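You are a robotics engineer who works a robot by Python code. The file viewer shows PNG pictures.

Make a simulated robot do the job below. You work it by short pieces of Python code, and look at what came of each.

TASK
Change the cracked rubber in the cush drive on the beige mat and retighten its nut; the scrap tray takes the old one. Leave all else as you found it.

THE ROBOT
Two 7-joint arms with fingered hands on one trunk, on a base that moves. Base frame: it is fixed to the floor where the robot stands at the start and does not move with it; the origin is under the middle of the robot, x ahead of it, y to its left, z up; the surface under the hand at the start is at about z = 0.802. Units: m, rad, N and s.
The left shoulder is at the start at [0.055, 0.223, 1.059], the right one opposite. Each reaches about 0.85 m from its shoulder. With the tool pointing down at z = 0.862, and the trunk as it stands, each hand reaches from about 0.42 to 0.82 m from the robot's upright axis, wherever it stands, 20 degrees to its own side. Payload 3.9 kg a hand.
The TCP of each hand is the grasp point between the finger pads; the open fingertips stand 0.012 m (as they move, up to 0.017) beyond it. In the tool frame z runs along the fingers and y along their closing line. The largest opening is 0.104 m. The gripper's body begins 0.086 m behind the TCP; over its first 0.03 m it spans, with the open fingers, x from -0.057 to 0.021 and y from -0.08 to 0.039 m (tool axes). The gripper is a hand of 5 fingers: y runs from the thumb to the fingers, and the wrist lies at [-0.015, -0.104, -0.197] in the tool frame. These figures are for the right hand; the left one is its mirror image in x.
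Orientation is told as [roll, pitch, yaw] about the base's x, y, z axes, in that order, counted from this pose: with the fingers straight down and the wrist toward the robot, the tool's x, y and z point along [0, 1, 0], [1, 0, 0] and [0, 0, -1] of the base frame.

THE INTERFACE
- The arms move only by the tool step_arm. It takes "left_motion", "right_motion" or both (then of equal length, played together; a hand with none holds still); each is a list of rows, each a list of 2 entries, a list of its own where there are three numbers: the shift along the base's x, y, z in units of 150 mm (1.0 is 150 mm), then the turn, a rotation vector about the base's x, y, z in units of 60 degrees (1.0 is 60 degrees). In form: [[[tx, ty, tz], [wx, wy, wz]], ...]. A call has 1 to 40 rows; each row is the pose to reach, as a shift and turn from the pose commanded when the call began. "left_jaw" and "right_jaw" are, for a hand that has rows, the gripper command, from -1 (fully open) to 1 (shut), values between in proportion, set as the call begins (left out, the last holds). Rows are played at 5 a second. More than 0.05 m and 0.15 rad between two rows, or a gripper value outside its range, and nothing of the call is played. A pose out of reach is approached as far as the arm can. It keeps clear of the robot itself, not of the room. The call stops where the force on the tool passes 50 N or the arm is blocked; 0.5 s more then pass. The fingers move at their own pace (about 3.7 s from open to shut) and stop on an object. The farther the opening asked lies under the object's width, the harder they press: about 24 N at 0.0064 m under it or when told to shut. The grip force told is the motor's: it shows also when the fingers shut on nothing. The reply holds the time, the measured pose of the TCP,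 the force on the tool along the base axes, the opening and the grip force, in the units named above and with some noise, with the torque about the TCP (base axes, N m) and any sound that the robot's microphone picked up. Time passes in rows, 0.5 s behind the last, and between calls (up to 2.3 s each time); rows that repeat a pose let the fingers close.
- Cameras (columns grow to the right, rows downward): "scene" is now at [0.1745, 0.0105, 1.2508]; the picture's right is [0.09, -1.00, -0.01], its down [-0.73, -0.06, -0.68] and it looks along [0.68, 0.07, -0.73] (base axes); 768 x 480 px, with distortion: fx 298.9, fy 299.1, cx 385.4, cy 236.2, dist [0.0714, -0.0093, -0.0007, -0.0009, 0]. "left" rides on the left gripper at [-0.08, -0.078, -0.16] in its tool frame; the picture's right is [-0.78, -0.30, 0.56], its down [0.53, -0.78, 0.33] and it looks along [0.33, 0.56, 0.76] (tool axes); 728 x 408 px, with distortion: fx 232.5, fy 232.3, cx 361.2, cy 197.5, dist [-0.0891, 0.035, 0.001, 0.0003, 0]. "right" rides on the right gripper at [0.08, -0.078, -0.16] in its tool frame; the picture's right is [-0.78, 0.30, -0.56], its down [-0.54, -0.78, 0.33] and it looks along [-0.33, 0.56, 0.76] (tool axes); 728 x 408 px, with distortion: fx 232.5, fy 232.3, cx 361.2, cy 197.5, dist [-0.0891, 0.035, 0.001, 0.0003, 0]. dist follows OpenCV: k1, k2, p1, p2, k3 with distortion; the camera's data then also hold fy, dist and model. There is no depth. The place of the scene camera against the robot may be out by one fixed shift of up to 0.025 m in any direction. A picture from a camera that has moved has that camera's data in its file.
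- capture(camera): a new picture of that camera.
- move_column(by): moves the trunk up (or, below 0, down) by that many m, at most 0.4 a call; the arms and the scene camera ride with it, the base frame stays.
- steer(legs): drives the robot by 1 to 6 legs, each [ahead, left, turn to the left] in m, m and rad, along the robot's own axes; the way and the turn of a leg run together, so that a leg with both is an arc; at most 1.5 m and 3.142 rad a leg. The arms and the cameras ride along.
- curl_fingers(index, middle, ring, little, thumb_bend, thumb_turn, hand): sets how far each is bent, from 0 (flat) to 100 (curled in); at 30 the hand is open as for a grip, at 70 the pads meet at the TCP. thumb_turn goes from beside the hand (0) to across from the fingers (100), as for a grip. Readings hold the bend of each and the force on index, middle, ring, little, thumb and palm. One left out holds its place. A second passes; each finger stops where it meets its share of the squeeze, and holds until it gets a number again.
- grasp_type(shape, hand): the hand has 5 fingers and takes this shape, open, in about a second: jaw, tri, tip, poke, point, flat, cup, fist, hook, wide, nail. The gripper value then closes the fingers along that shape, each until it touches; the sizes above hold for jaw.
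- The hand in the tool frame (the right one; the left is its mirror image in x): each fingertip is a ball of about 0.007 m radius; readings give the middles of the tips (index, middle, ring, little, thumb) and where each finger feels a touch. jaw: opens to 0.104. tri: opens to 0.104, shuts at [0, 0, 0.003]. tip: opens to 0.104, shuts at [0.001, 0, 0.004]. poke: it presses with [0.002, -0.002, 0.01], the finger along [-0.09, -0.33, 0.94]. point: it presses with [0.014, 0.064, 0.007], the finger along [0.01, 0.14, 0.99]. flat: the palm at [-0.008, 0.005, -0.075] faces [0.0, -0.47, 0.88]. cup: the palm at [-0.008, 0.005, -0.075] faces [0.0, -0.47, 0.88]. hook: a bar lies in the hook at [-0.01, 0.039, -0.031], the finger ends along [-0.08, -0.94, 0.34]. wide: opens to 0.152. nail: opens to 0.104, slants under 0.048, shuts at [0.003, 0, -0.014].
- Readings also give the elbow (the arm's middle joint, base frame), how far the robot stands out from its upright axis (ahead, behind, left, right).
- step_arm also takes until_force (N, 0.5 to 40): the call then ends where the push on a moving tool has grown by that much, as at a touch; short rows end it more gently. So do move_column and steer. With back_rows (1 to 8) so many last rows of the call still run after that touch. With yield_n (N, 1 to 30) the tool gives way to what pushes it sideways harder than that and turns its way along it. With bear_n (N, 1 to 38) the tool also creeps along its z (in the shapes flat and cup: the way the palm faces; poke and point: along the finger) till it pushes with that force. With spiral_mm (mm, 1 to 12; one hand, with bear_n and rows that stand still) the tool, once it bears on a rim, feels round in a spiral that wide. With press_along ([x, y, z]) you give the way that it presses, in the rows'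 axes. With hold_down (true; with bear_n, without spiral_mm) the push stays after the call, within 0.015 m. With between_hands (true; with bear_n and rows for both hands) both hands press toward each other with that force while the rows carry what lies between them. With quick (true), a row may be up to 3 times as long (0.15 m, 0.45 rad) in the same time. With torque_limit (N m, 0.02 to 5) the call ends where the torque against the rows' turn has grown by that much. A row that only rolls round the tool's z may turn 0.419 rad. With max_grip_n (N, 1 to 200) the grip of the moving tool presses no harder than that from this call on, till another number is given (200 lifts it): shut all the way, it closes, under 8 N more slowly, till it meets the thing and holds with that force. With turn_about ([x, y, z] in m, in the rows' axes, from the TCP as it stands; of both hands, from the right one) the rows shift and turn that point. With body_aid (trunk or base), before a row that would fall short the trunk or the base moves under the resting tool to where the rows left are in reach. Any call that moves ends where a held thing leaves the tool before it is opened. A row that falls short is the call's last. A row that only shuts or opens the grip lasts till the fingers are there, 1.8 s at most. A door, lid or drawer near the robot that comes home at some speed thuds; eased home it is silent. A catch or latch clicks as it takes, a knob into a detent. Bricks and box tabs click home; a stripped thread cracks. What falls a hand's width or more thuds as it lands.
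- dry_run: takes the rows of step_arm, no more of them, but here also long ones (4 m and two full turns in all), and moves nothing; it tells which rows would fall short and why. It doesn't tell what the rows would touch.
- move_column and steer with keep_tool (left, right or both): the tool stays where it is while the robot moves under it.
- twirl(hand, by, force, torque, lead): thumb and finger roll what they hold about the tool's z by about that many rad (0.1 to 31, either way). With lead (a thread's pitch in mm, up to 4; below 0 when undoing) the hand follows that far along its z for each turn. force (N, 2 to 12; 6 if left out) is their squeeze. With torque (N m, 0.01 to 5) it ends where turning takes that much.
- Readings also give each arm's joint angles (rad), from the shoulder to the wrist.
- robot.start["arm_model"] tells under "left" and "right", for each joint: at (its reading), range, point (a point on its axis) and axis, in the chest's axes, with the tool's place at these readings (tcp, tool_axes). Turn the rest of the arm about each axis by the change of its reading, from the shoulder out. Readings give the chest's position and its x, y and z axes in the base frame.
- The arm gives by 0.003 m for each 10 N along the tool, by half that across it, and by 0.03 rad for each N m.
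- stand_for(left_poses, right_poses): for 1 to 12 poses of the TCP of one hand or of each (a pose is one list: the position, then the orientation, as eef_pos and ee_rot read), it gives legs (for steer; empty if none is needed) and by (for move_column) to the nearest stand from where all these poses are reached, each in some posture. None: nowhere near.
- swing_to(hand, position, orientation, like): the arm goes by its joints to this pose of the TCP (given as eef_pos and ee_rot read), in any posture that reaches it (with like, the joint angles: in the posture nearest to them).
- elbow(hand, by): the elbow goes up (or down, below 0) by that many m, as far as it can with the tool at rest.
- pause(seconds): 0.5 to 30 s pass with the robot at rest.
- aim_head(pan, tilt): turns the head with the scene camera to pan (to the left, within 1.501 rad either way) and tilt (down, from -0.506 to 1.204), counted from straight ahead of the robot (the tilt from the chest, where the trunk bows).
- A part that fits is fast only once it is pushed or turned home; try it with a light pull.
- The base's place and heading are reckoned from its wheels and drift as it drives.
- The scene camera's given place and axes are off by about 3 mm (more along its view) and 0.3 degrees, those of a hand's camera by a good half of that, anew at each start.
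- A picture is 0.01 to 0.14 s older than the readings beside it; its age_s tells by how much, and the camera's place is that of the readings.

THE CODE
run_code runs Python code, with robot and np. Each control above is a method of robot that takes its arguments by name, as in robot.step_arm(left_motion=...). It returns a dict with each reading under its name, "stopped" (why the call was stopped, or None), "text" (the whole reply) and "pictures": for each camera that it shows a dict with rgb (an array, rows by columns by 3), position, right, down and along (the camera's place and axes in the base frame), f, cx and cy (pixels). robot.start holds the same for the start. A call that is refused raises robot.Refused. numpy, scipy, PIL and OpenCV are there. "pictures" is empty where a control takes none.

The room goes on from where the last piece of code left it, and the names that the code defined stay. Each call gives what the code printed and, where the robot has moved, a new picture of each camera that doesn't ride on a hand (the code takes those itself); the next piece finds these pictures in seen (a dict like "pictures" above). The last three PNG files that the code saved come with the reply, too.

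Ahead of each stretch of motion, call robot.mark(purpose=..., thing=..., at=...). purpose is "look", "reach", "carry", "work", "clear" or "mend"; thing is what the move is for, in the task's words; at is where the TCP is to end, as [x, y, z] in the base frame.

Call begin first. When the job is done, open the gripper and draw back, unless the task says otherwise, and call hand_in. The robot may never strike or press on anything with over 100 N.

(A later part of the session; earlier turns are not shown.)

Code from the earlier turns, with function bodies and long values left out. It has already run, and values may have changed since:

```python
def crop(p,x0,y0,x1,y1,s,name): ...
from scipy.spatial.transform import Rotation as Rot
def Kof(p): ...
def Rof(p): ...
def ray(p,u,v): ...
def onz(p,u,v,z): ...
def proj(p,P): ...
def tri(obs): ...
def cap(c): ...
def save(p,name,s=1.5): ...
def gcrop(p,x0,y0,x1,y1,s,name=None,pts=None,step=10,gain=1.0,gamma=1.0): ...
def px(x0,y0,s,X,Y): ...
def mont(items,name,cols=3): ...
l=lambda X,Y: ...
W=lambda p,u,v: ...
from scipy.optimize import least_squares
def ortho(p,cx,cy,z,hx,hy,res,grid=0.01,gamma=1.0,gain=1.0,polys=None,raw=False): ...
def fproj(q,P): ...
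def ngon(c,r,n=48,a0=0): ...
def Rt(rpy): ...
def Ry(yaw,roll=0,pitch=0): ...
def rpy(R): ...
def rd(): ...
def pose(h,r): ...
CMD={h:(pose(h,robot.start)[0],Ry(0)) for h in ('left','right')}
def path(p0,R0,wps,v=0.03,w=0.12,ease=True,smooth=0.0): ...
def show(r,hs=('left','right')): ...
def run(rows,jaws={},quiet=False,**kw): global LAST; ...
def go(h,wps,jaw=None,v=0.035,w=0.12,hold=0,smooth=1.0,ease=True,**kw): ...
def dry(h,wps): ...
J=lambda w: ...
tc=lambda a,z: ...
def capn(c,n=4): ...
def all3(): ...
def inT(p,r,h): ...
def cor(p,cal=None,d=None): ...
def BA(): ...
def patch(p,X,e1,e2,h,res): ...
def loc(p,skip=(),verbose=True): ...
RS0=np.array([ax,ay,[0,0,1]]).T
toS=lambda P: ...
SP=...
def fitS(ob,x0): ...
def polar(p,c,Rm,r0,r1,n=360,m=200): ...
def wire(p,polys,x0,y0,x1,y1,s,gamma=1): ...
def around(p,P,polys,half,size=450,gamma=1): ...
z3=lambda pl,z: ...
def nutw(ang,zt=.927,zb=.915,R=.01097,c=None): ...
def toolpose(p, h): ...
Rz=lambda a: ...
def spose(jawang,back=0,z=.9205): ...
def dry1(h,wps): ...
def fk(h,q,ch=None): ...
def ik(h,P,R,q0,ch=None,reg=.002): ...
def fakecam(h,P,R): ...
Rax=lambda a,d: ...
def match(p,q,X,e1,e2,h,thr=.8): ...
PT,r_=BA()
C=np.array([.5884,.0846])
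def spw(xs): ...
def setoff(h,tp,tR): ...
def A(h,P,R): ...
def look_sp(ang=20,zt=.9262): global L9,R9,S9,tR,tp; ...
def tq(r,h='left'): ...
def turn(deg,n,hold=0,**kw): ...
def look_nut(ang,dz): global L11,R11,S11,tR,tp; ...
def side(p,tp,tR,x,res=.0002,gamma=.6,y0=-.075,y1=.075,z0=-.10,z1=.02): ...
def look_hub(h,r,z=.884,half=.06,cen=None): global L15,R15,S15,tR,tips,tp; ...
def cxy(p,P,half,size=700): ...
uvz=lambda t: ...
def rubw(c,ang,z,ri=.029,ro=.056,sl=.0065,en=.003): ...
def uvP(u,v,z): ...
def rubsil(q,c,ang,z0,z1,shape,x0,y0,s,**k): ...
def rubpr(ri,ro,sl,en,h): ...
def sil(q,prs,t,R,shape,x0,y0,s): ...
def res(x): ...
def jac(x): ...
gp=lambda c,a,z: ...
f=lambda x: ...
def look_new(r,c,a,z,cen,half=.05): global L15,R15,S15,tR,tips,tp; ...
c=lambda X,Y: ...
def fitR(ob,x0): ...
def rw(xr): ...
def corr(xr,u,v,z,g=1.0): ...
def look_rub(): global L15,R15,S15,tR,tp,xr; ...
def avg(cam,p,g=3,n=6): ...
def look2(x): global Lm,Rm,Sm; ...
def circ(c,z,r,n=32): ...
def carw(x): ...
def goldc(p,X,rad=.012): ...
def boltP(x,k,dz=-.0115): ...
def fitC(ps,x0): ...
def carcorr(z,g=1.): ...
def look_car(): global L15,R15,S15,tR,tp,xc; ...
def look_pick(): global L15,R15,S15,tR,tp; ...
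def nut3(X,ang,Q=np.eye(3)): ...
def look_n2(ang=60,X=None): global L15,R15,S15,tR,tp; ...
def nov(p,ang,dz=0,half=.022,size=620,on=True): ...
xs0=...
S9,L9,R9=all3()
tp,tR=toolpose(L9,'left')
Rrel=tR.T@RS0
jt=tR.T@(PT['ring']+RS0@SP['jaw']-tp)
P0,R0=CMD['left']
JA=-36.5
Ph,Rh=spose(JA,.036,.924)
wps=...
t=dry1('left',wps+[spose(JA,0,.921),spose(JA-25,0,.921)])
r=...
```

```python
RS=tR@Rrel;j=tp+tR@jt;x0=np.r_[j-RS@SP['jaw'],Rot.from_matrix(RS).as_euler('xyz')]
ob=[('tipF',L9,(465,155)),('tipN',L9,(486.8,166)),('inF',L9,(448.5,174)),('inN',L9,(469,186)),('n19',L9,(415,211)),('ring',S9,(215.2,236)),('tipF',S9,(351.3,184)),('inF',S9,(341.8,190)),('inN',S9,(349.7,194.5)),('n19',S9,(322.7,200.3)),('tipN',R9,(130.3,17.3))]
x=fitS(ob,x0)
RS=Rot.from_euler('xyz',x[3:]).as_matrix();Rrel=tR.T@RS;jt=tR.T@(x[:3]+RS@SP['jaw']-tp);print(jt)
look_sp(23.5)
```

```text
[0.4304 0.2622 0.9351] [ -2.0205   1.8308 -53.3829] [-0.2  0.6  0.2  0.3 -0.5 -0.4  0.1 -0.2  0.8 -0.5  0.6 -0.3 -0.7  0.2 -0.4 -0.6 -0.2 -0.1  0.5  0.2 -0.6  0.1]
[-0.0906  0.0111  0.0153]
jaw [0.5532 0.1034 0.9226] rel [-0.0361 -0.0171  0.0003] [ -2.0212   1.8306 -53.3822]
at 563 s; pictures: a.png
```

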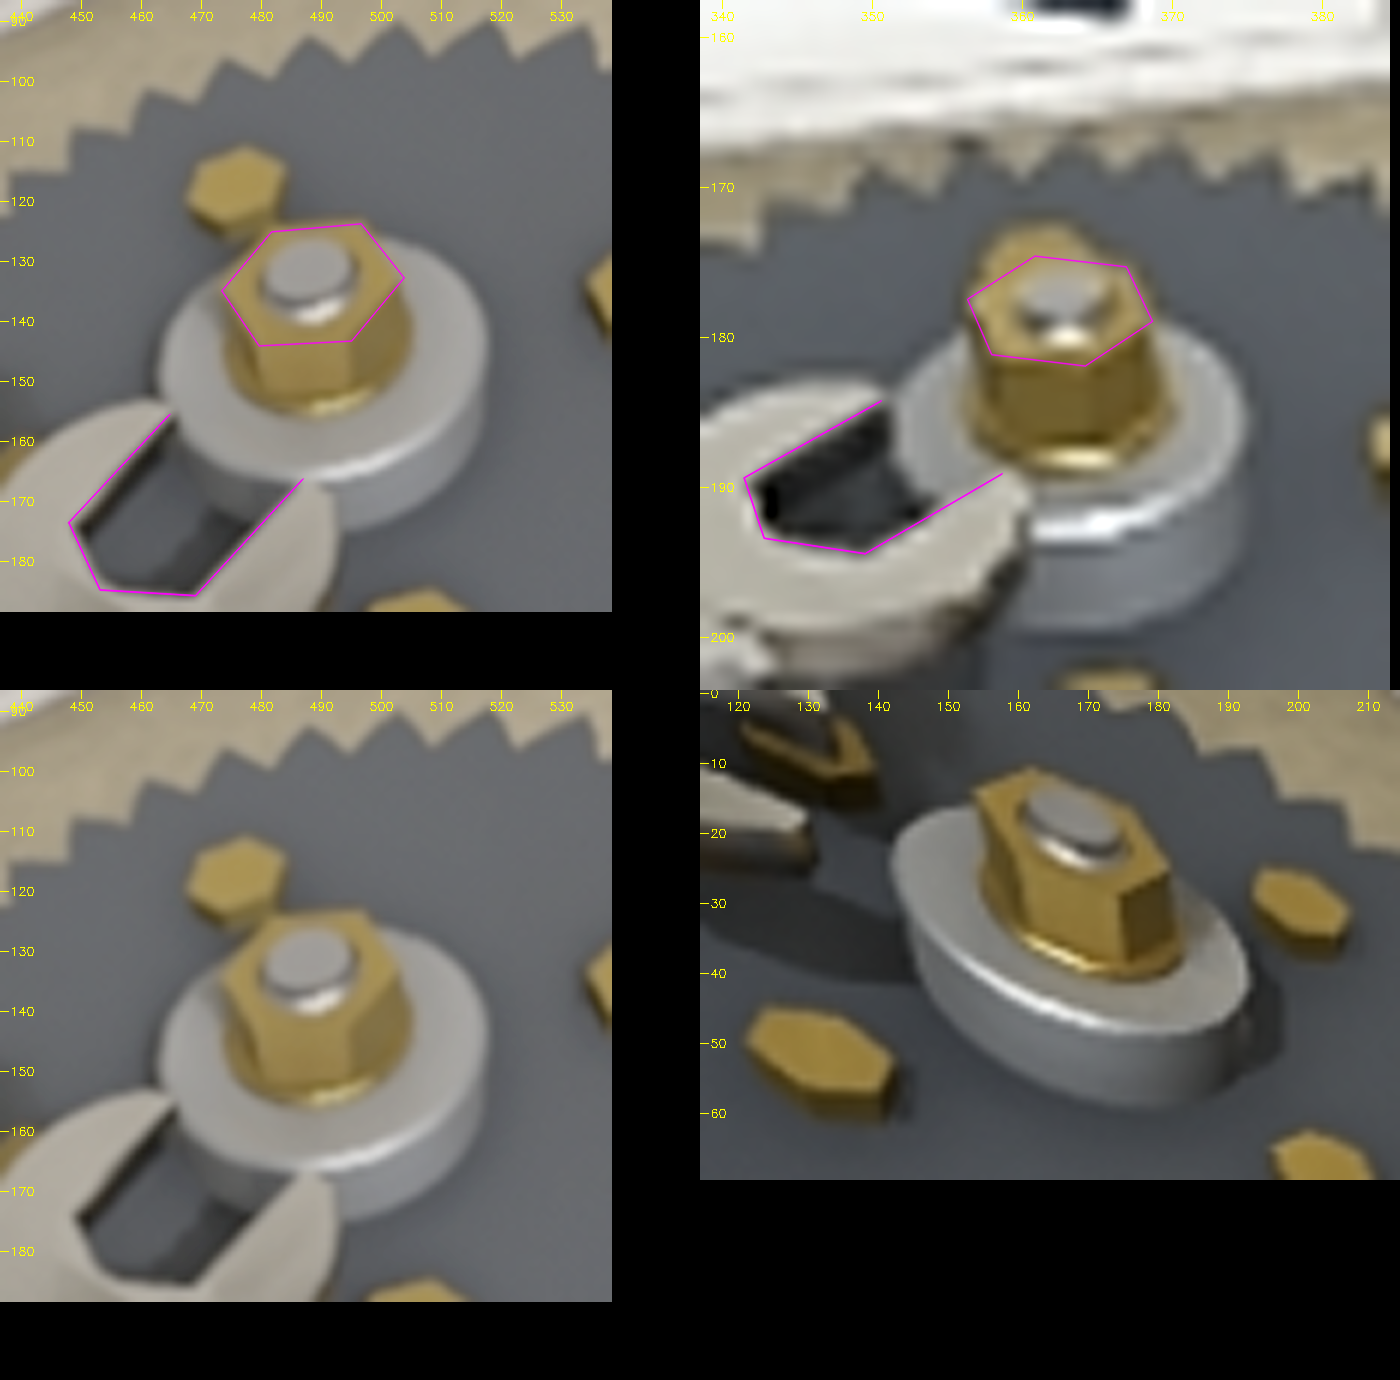

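```python
setoff('left',tp,tR)
wps=[A('left',*spose(JA,.031,.9212)),A('left',*spose(JA,.023,.9212))]
robot.mark(purpose='carry',thing='spanner to the nut',at=list(map(float,spose(JA,0,.921)[0])))
r=go('left',wps,v=.004,w=.03)
look_sp(23.5)
def jrel(ja): 
    RS=tR@Rrel;return (Rz(ja).T@(tp+tR@jt-[*C,0])).round(4),round(np.degrees(np.arctan2(RS[1,0],RS[0,0]))+15,1)
print(jrel(JA))
```

```text
t 564.3 stopped: None
left joints allow a turn about the tool's z of: [4.538, -1.745]
left pos [0.5109, 0.1686, 0.9238] rot [-7.1 -5.  31.8] F [-0.3, -0.1, -1.9] M [0.01, -0.01, -0.02] w 0.0109 gf 24.2 ff [12.8, 7.0, 2.3, 0.0, 22.2, 0.0]
   left_touch [[-0.007, 0.0096, 0.0038], [0.0102, 0.0072, 0.0041], [0.0266, 0.0045, -0.0004], None, [0.0012, -0.0111, 0.0032]]
   left joints allow a turn about the tool's z of [4.538, -1.745]
jaw [0.5693 0.0975 0.9215] rel [-0.0219 -0.0071  0.0009] [ -0.0723   0.0924 -51.7879]
(array([-0.023 , -0.001 ,  0.9215]), np.float64(-36.8))
at 564 s; pictures: scene, a.png
```

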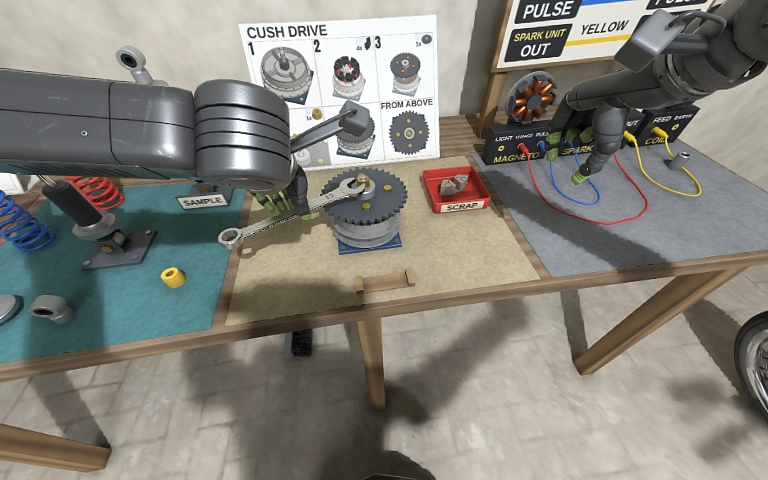

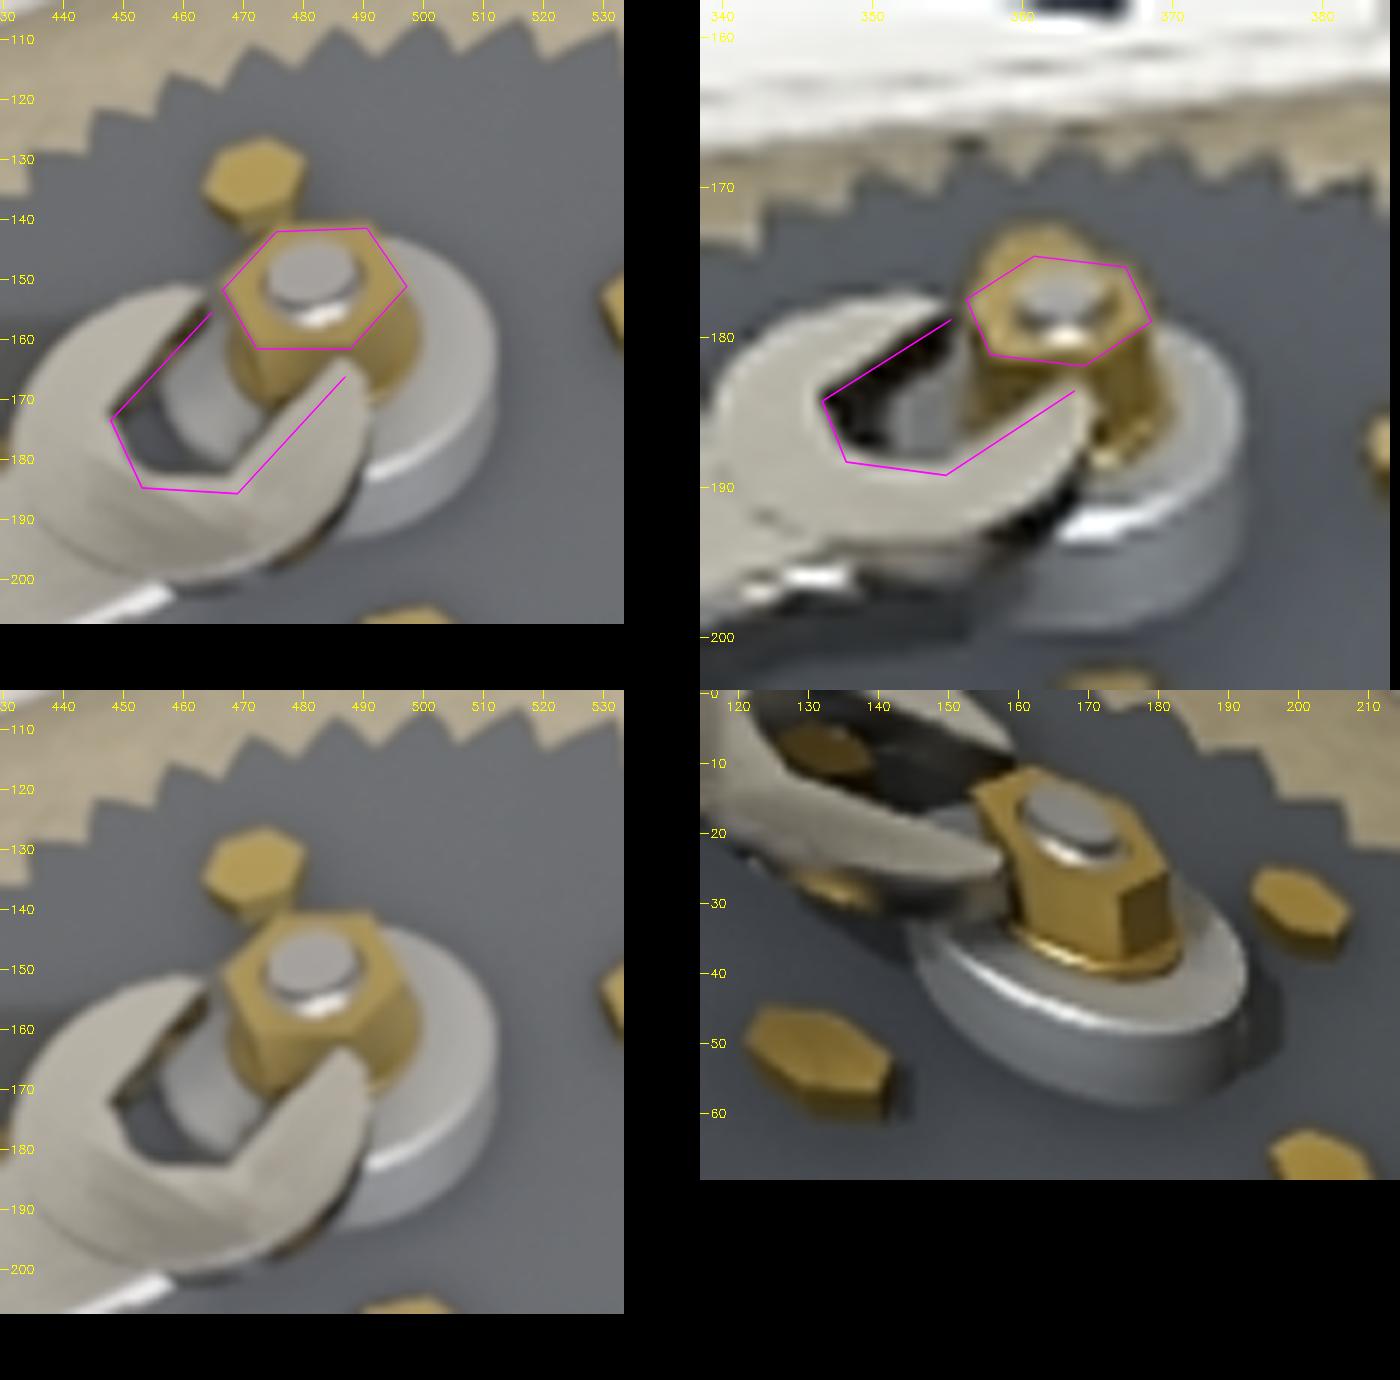

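```python
def refit(ob):
    global Rrel,jt
    RS=tR@Rrel;j=tp+tR@jt;x0=np.r_[j-RS@SP['jaw'],Rot.from_matrix(RS).as_euler('xyz')]
    g0=x0[:3]+RS@[.105,0,-.006]
    f=lambda x:np.concatenate([fproj(cor(p),x[:3]+Rot.from_euler('xyz',x[3:]).apply(SP[k]))[0]-uv for k,p,uv in ob]+[(x[:3]+Rot.from_euler('xyz',x[3:]).apply([.105,0,-.006])-g0)/.002,(x[3:4]-x0[3:4])/.05])
    s=least_squares(f,x0,x_scale=.001);x=s.x;print(s.fun.round(1))
    RS=Rot.from_euler('xyz',x[3:]).as_matrix();Rrel=tR.T@RS;jt=tR.T@(x[:3]+RS@SP['jaw']-tp);print(jt,np.degrees(x[3:]))
refit([('tipF',L9,(464,152.5)),('tipN',L9,(486,163)),('inF',L9,(447.5,172)),('inN',L9,(467.7,183)),('tipF',S9,(355,178)),('inF',S9,(346,183.5)),('inN',S9,(354.7,188.3)),('tipN',S9,(363.3,182.7)),('tipN',R9,(157.5,22)),('tipF',R9,(159.5,8.5))])
print(jrel(JA))
setoff('left',tp,tR)
wps=[A('left',*spose(JA,.021,.9210)),A('left',*spose(JA,-.001,.9210))]
print(Rz(JA).T@(wps[0][0]-CMD['left'][0]))
```

```text
[-0.4  0.5 -0.2  0.1 -0.3 -0.9  0.7 -0.4 -0.1 -0.2  0.5 -0.2  0.1 -0.2 -0.1 -0.3 -0.2  0.6 -1.2  0.4  0.7 -0.2 -0.3 -0.1]
[-0.0914  0.0135  0.0154] [ -0.4821  -0.4452 -50.9265]
(array([-0.0214,  0.001 ,  0.9217]), np.float64(-35.9))
[ 0.0006 -0.0001  0.    ]
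at 564 s; pictures: none, as the robot has not moved
```

```python
P0,R0=CMD['left'];Q=Rz(JA)
wps=[(P0+Q@[.0003,-.0009,-.0004],R0),(P0+Q@[.0222,-.0009,-.0006],R0)]
robot.mark(purpose='carry',thing='spanner to the nut',at=list(map(float,wps[-1][0])))
r=go('left',wps,v=[.0006,.0018],smooth=0,ease=False,until_force=5)
look_sp(23.5);print(jrel(JA))
```

```text
t 567.5 stopped: None
left joints allow a turn about the tool's z of: [4.363, -1.396]
left pos [0.5291, 0.1565, 0.9229] rot [-7.  -5.3 32.1] F [-3.1, 2.1, -1.4] M [0.01, -0.03, -0.09] w 0.0109 gf 24.0 ff [11.3, 7.8, 3.3, 0.0, 23.3, 0.0]
   left_touch [[-0.0068, 0.0093, 0.0044], [0.0099, 0.0085, 0.0032], [0.0272, 0.0063, 0.0], None, [0.0011, -0.0113, 0.0029]]
   left joints allow a turn about the tool's z of [4.363, -1.396]
jaw [0.5905 0.0859 0.9207] rel [0.0003 0.0024 0.0002] [ -0.2051  -0.4352 -50.58  ]
(array([0.0009, 0.0023, 0.9207]), np.float64(-35.6))
at 567 s; pictures: scene, a.png
```

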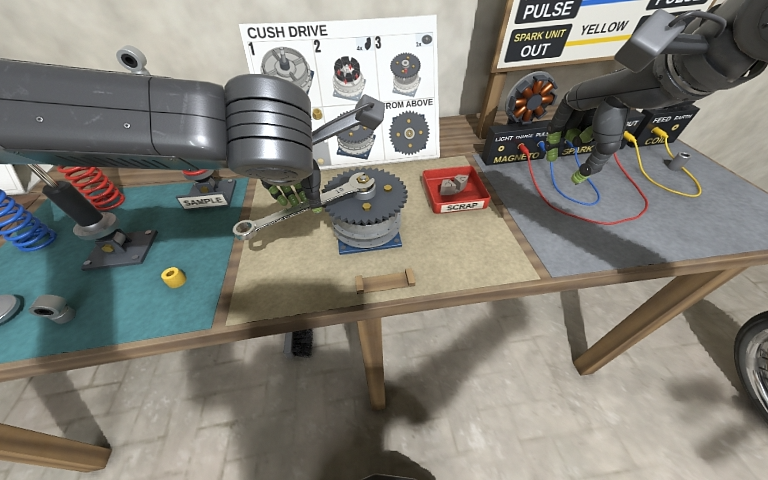

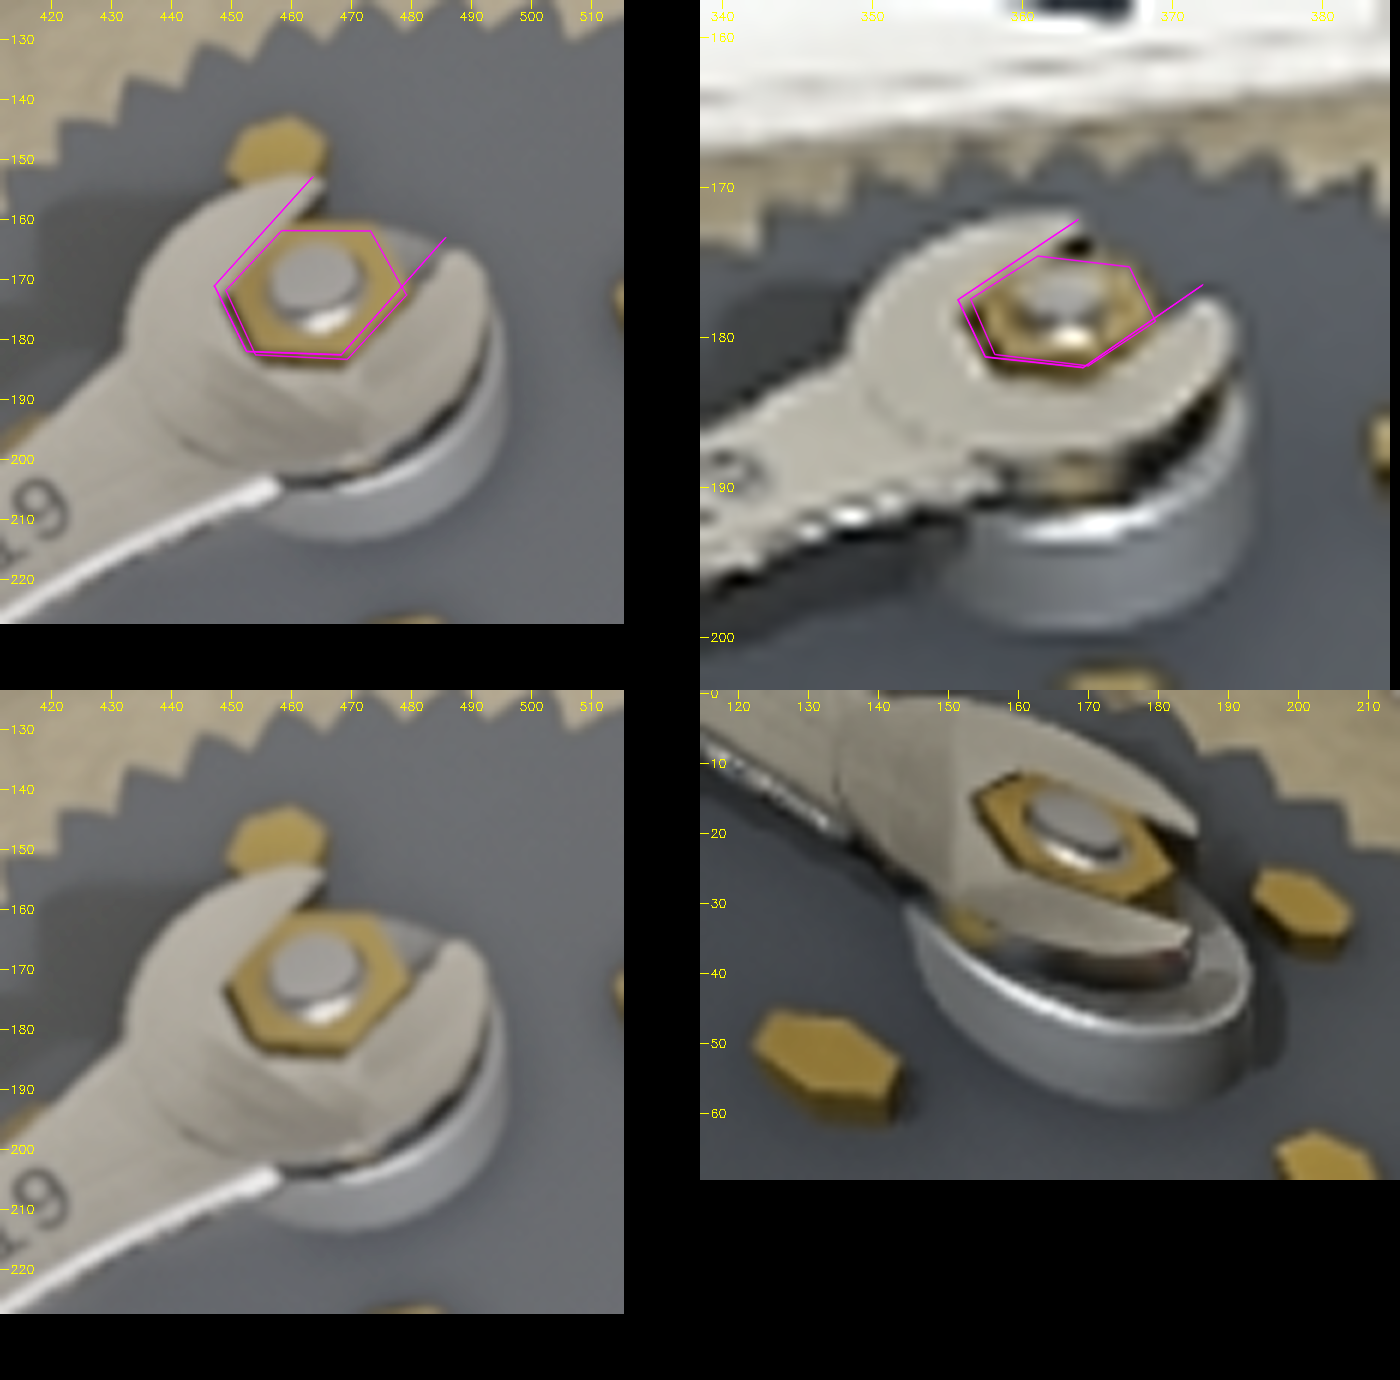

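```python
def nutang(p,a0):
    # hexagon's angle from the gold mask of the nut's top, seen from above
    im=ortho(p,C[0],C[1],.9262,.015,.015,.0001,raw=True).astype(float)
    g=(im[...,0]-im[...,2])/(im[...,0]+im[...,2]+10)
    xs=.015-(np.arange(300)+.5)*.0001;X,Y=np.meshgrid(xs,xs,indexing='ij');m=(np.hypot(X,Y)>.0075)&(np.hypot(X,Y)<.0135)
    def f(q):
        d=np.max([(X[m]-q[0])*np.cos(np.radians(q[2]+30+60*k))+(Y[m]-q[1])*np.sin(np.radians(q[2]+30+60*k)) for k in range(6)],0)-q[3]
        return q[4]+q[5]/(1+np.exp(d/.0004))-g[m]
    s=least_squares(f,[0,0,a0,.0095,.05,.25],x_scale=[.001,.001,3,.001,.1,.1],loss='soft_l1',f_scale=.03);return s.x[:4].round(4)
print('before',nutang(L9,23.5),nutang(R9,23.5),tq(r))
PIV=np.r_[C,0]+(CMD['left'][0]-tp)
robot.mark(purpose='work',thing='nut',at=list(map(float,spose(JA-18,0,.921)[0])))
r=turn(-9,6,hold=2,until_force=14)
look_sp(22);print(nutang(L9,22),nutang(R9,22),r['left_fingertips'])
```

```text
before [-0.0003 -0.0001 23.8271  0.0101] [-0.0011 -0.0074 34.8391  0.0149] (0.01, 'radial', 3.6, 'Fz', np.float64(-1.4))
569.2 None yaw 23.3 tq (0.16, 'radial', 3.6, 'Fz', np.float64(-1.97)) w 0.0107 [11.8, 6.5, 2.3, 0.1, 23.2, 0.0] M [0.02, 0.09, -0.05] []
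jaw [0.5895 0.0848 0.921 ] rel [0.0004 0.001  0.0005] [ -0.1942  -0.3907 -59.4687]
[ 0.0001  0.0001 18.1973  0.01  ] [-0.0021 -0.0081 28.9638  0.0153] [[-0.0056, 0.0143, 0.0038], [0.0116, 0.0119, 0.0041], [0.0282, 0.0115, -0.0002], [0.0423, 0.0088, -0.0124], [-0.0006, -0.0162, 0.0027]]
at 569 s; pictures: scene, a.png
```

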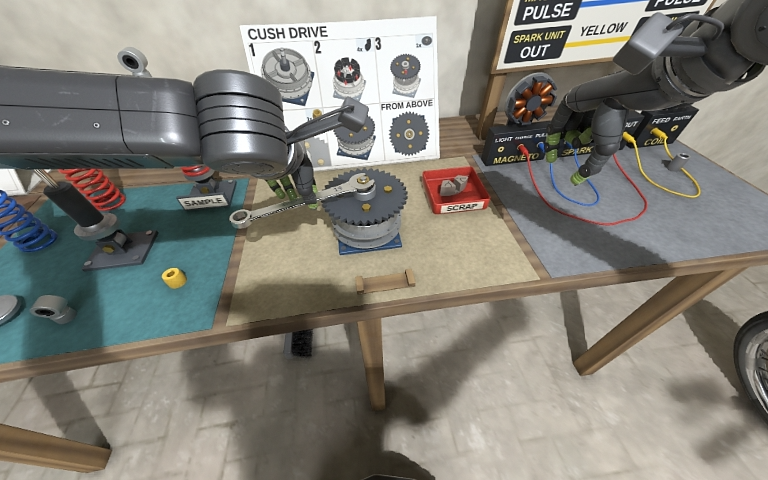

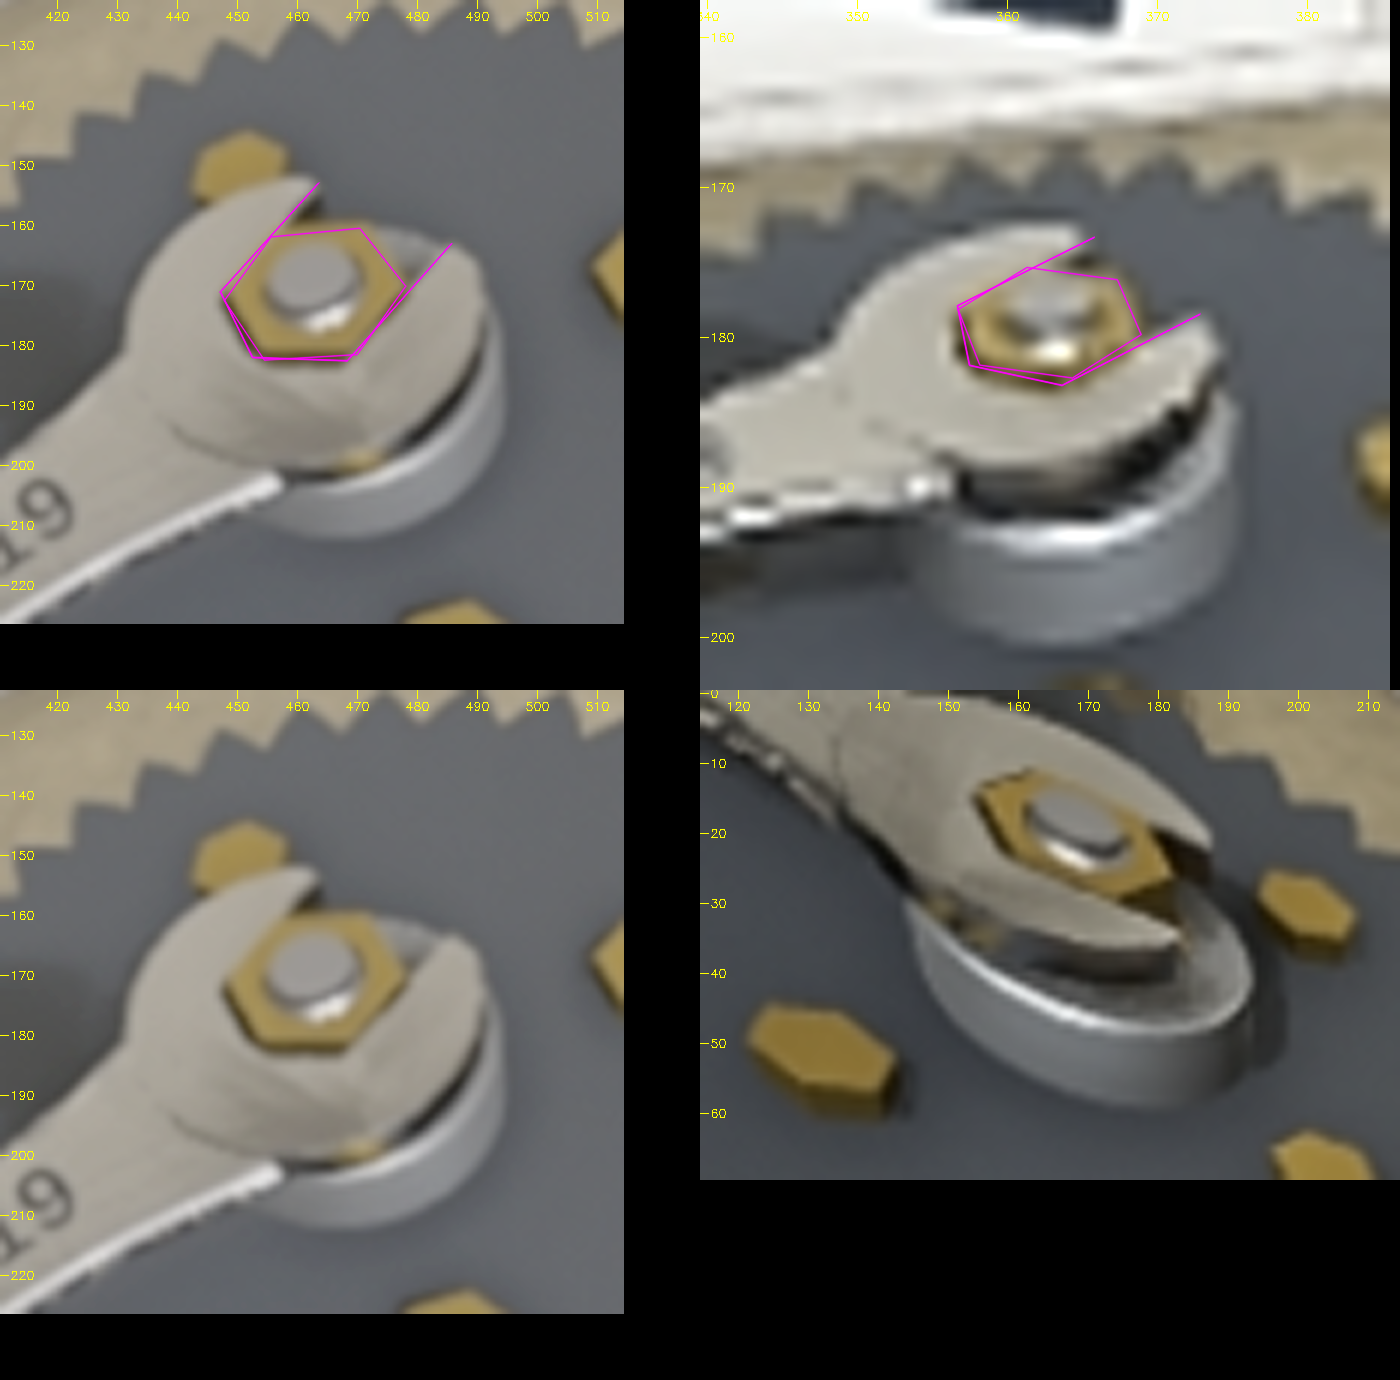

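```python
r=turn(-15,10,hold=2,until_force=10)
ja=np.degrees(r['left_ee_rot'][2])-67.7
look_sp(ja+62.5);print(ja,nutang(L9,ja+62.5),r['left_fingertips'],r['left_force'])
```

```text
571.8 None yaw 7.9 tq (0.3, 'radial', 3.5, 'Fz', np.float64(-1.92)) w 0.0102 [11.4, 6.2, 1.9, 0.0, 24.0, 0.0] M [-0.03, 0.06, -0.07] []
jaw [0.5884 0.0846 0.9216] rel [-0.      0.      0.0011] [ -0.6494  -0.3529 -74.8125]
-59.793182427194644 [0.0002 0.0002 2.4094 0.01  ] [[-0.0055, 0.0131, 0.0035], [0.0116, 0.0119, 0.0041], [0.0274, 0.0097, 0.0004], [0.0423, 0.0088, -0.0124], [-0.0006, -0.0162, 0.0027]] [-5.7, 3.0, -1.9]
at 572 s; pictures: scene, a.png
```

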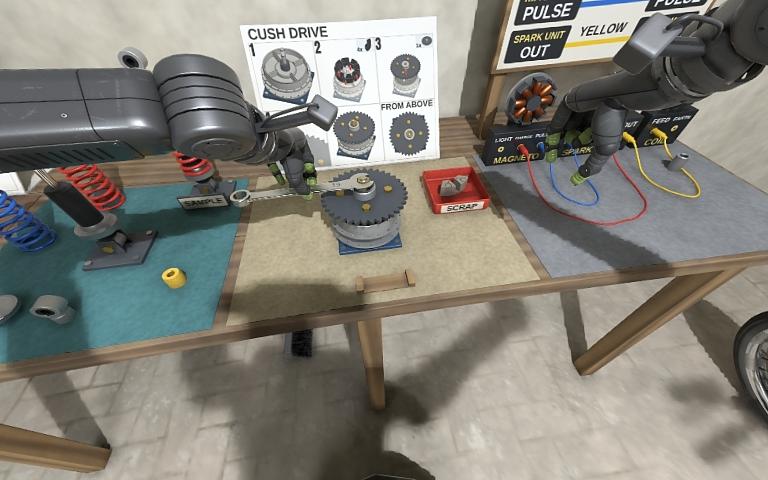

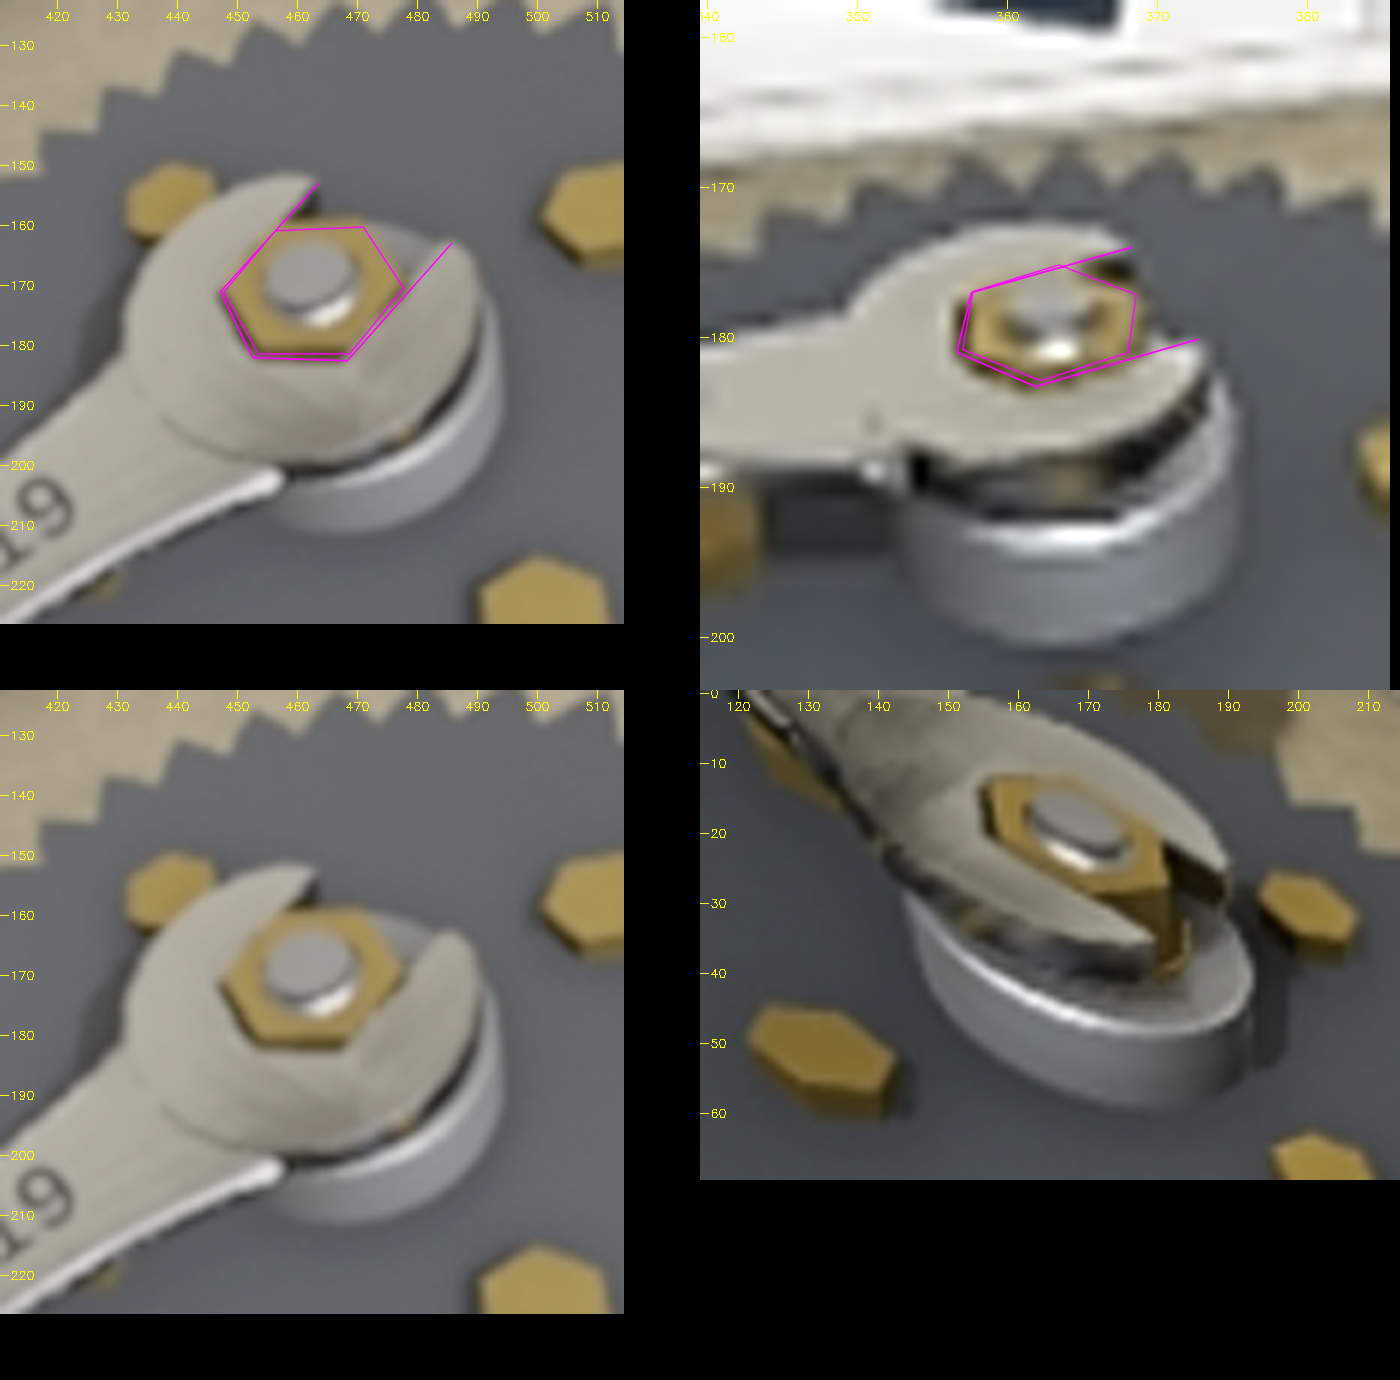

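```python
r=turn(-16,10,hold=2,until_force=9)
ja=np.degrees(r['left_ee_rot'][2])-67.7
look_sp(ja+62.5);print(ja,nutang(L9,ja+62.5),r['left_fingertips'],r['left_force'],r.get('left_mean force'))
```

```text
574.4 None yaw -7.7 tq (0.61, 'radial', 2.1, 'Fz', np.float64(-1.38)) w 0.0095 [11.2, 5.5, 1.5, 0.1, 25.2, 0.1] M [0.02, 0.07, -0.02] []
jaw [0.5885 0.0843 0.9213] rel [0.0003 0.0001 0.0008] [ -0.4077  -0.7696 -90.4862]
-75.37763445475304 [  0.0002   0.0003 -12.6483   0.01  ] [[-0.0055, 0.0131, 0.0035], [0.0108, 0.0109, 0.0042], [0.0274, 0.0097, 0.0004], [0.0423, 0.0088, -0.0124], [-0.001, -0.0171, 0.0032]] [-6.8, 3.2, -1.0] [-6.74, 2.07, -1.38]
at 574 s; pictures: scene, a.png
```

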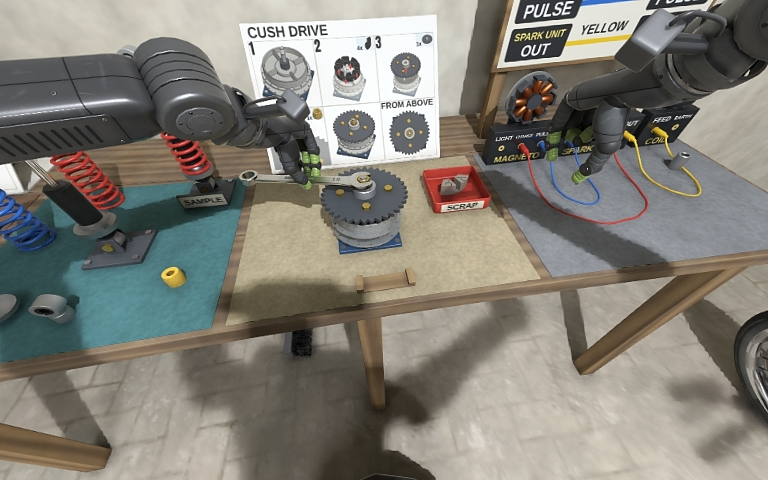

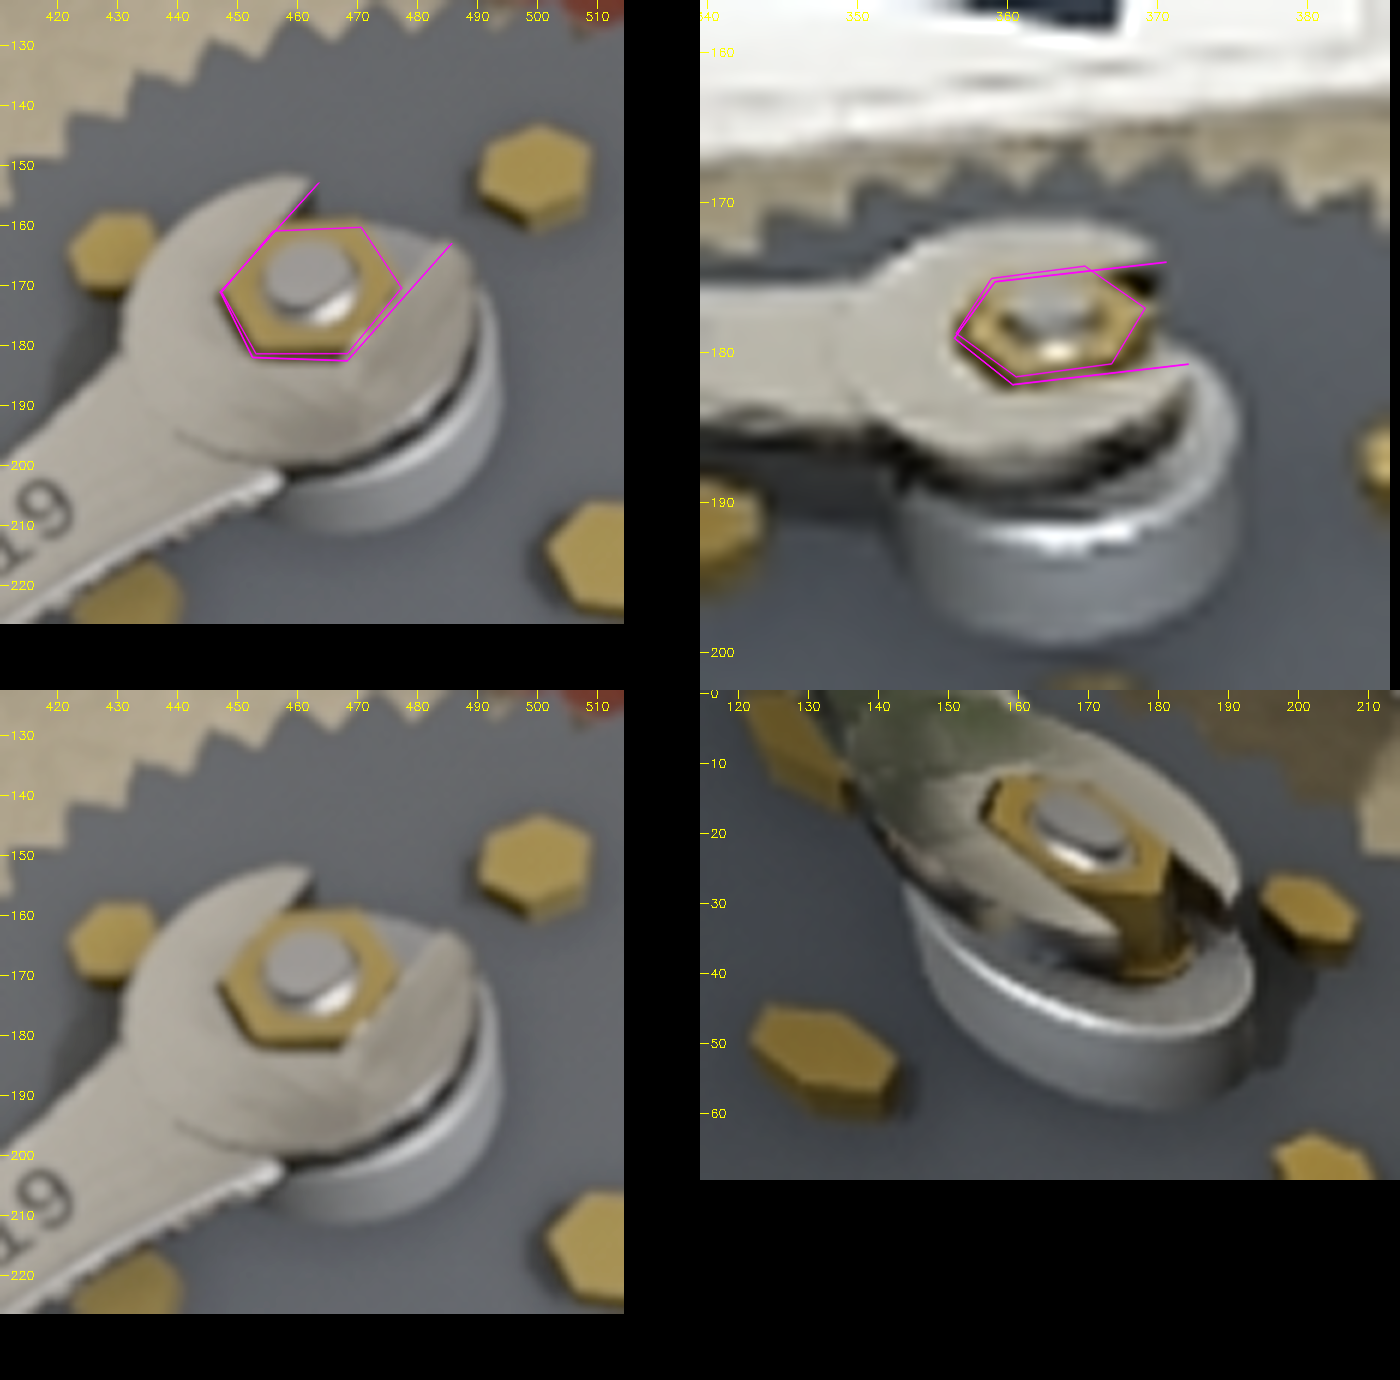

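```python
r=turn(-11,8,hold=2,until_force=7)
ja=np.degrees(r['left_ee_rot'][2])-67.7
look_sp(ja+62.5);print(ja,nutang(L9,ja+62.5),r['left_fingertips'],r['left_force'],r.get('left_mean force'))
print([l for l in r['text'].split('\n') if not l.startswith(('left_','right_'))])
```

```text
576.6 None yaw -18.8 tq (0.92, 'radial', 1.7, 'Fz', np.float64(-2.08)) w 0.0102 [10.9, 4.1, 1.9, 0.0, 26.1, 0.0] M [0.04, 0.08, 0.03] []
jaw [0.5876 0.0846 0.9217] rel [ 0.0001 -0.0008  0.0011] [  -1.0102   -0.4037 -101.5048]
-86.49301568029101 [  0.0003   0.0003 -22.9227   0.01  ] [[-0.0055, 0.0131, 0.0035], [0.0112, 0.0104, 0.0026], [0.027, 0.0089, -0.0001], [0.0423, 0.0088, -0.0124], [-0.001, -0.0171, 0.0032]] [-9.4, 2.2, -1.5] [-9.06, 3.29, -2.08]
['time_s: 576.6', "left joints allow a turn about the tool's z of: [1.92, -2.618]", 'trunk travel left (down, up): [-0.18, 0.211]', 'robot x, y, heading: [0.0013, 0.001, 0.005]', 'stands out: [0.658, 0.423, 0.53, 0.545]', 'chest position: [0.018, 0.0003, 1.0615]', 'chest axes: [[0.9868, 0.0, -0.1618], [-0.0001, 1.0, -0.0005], [0.1618, 0.0005, 0.9868]]', 'head pan, tilt: [0.093, 0.661]']
at 577 s; pictures: scene, a.png
```

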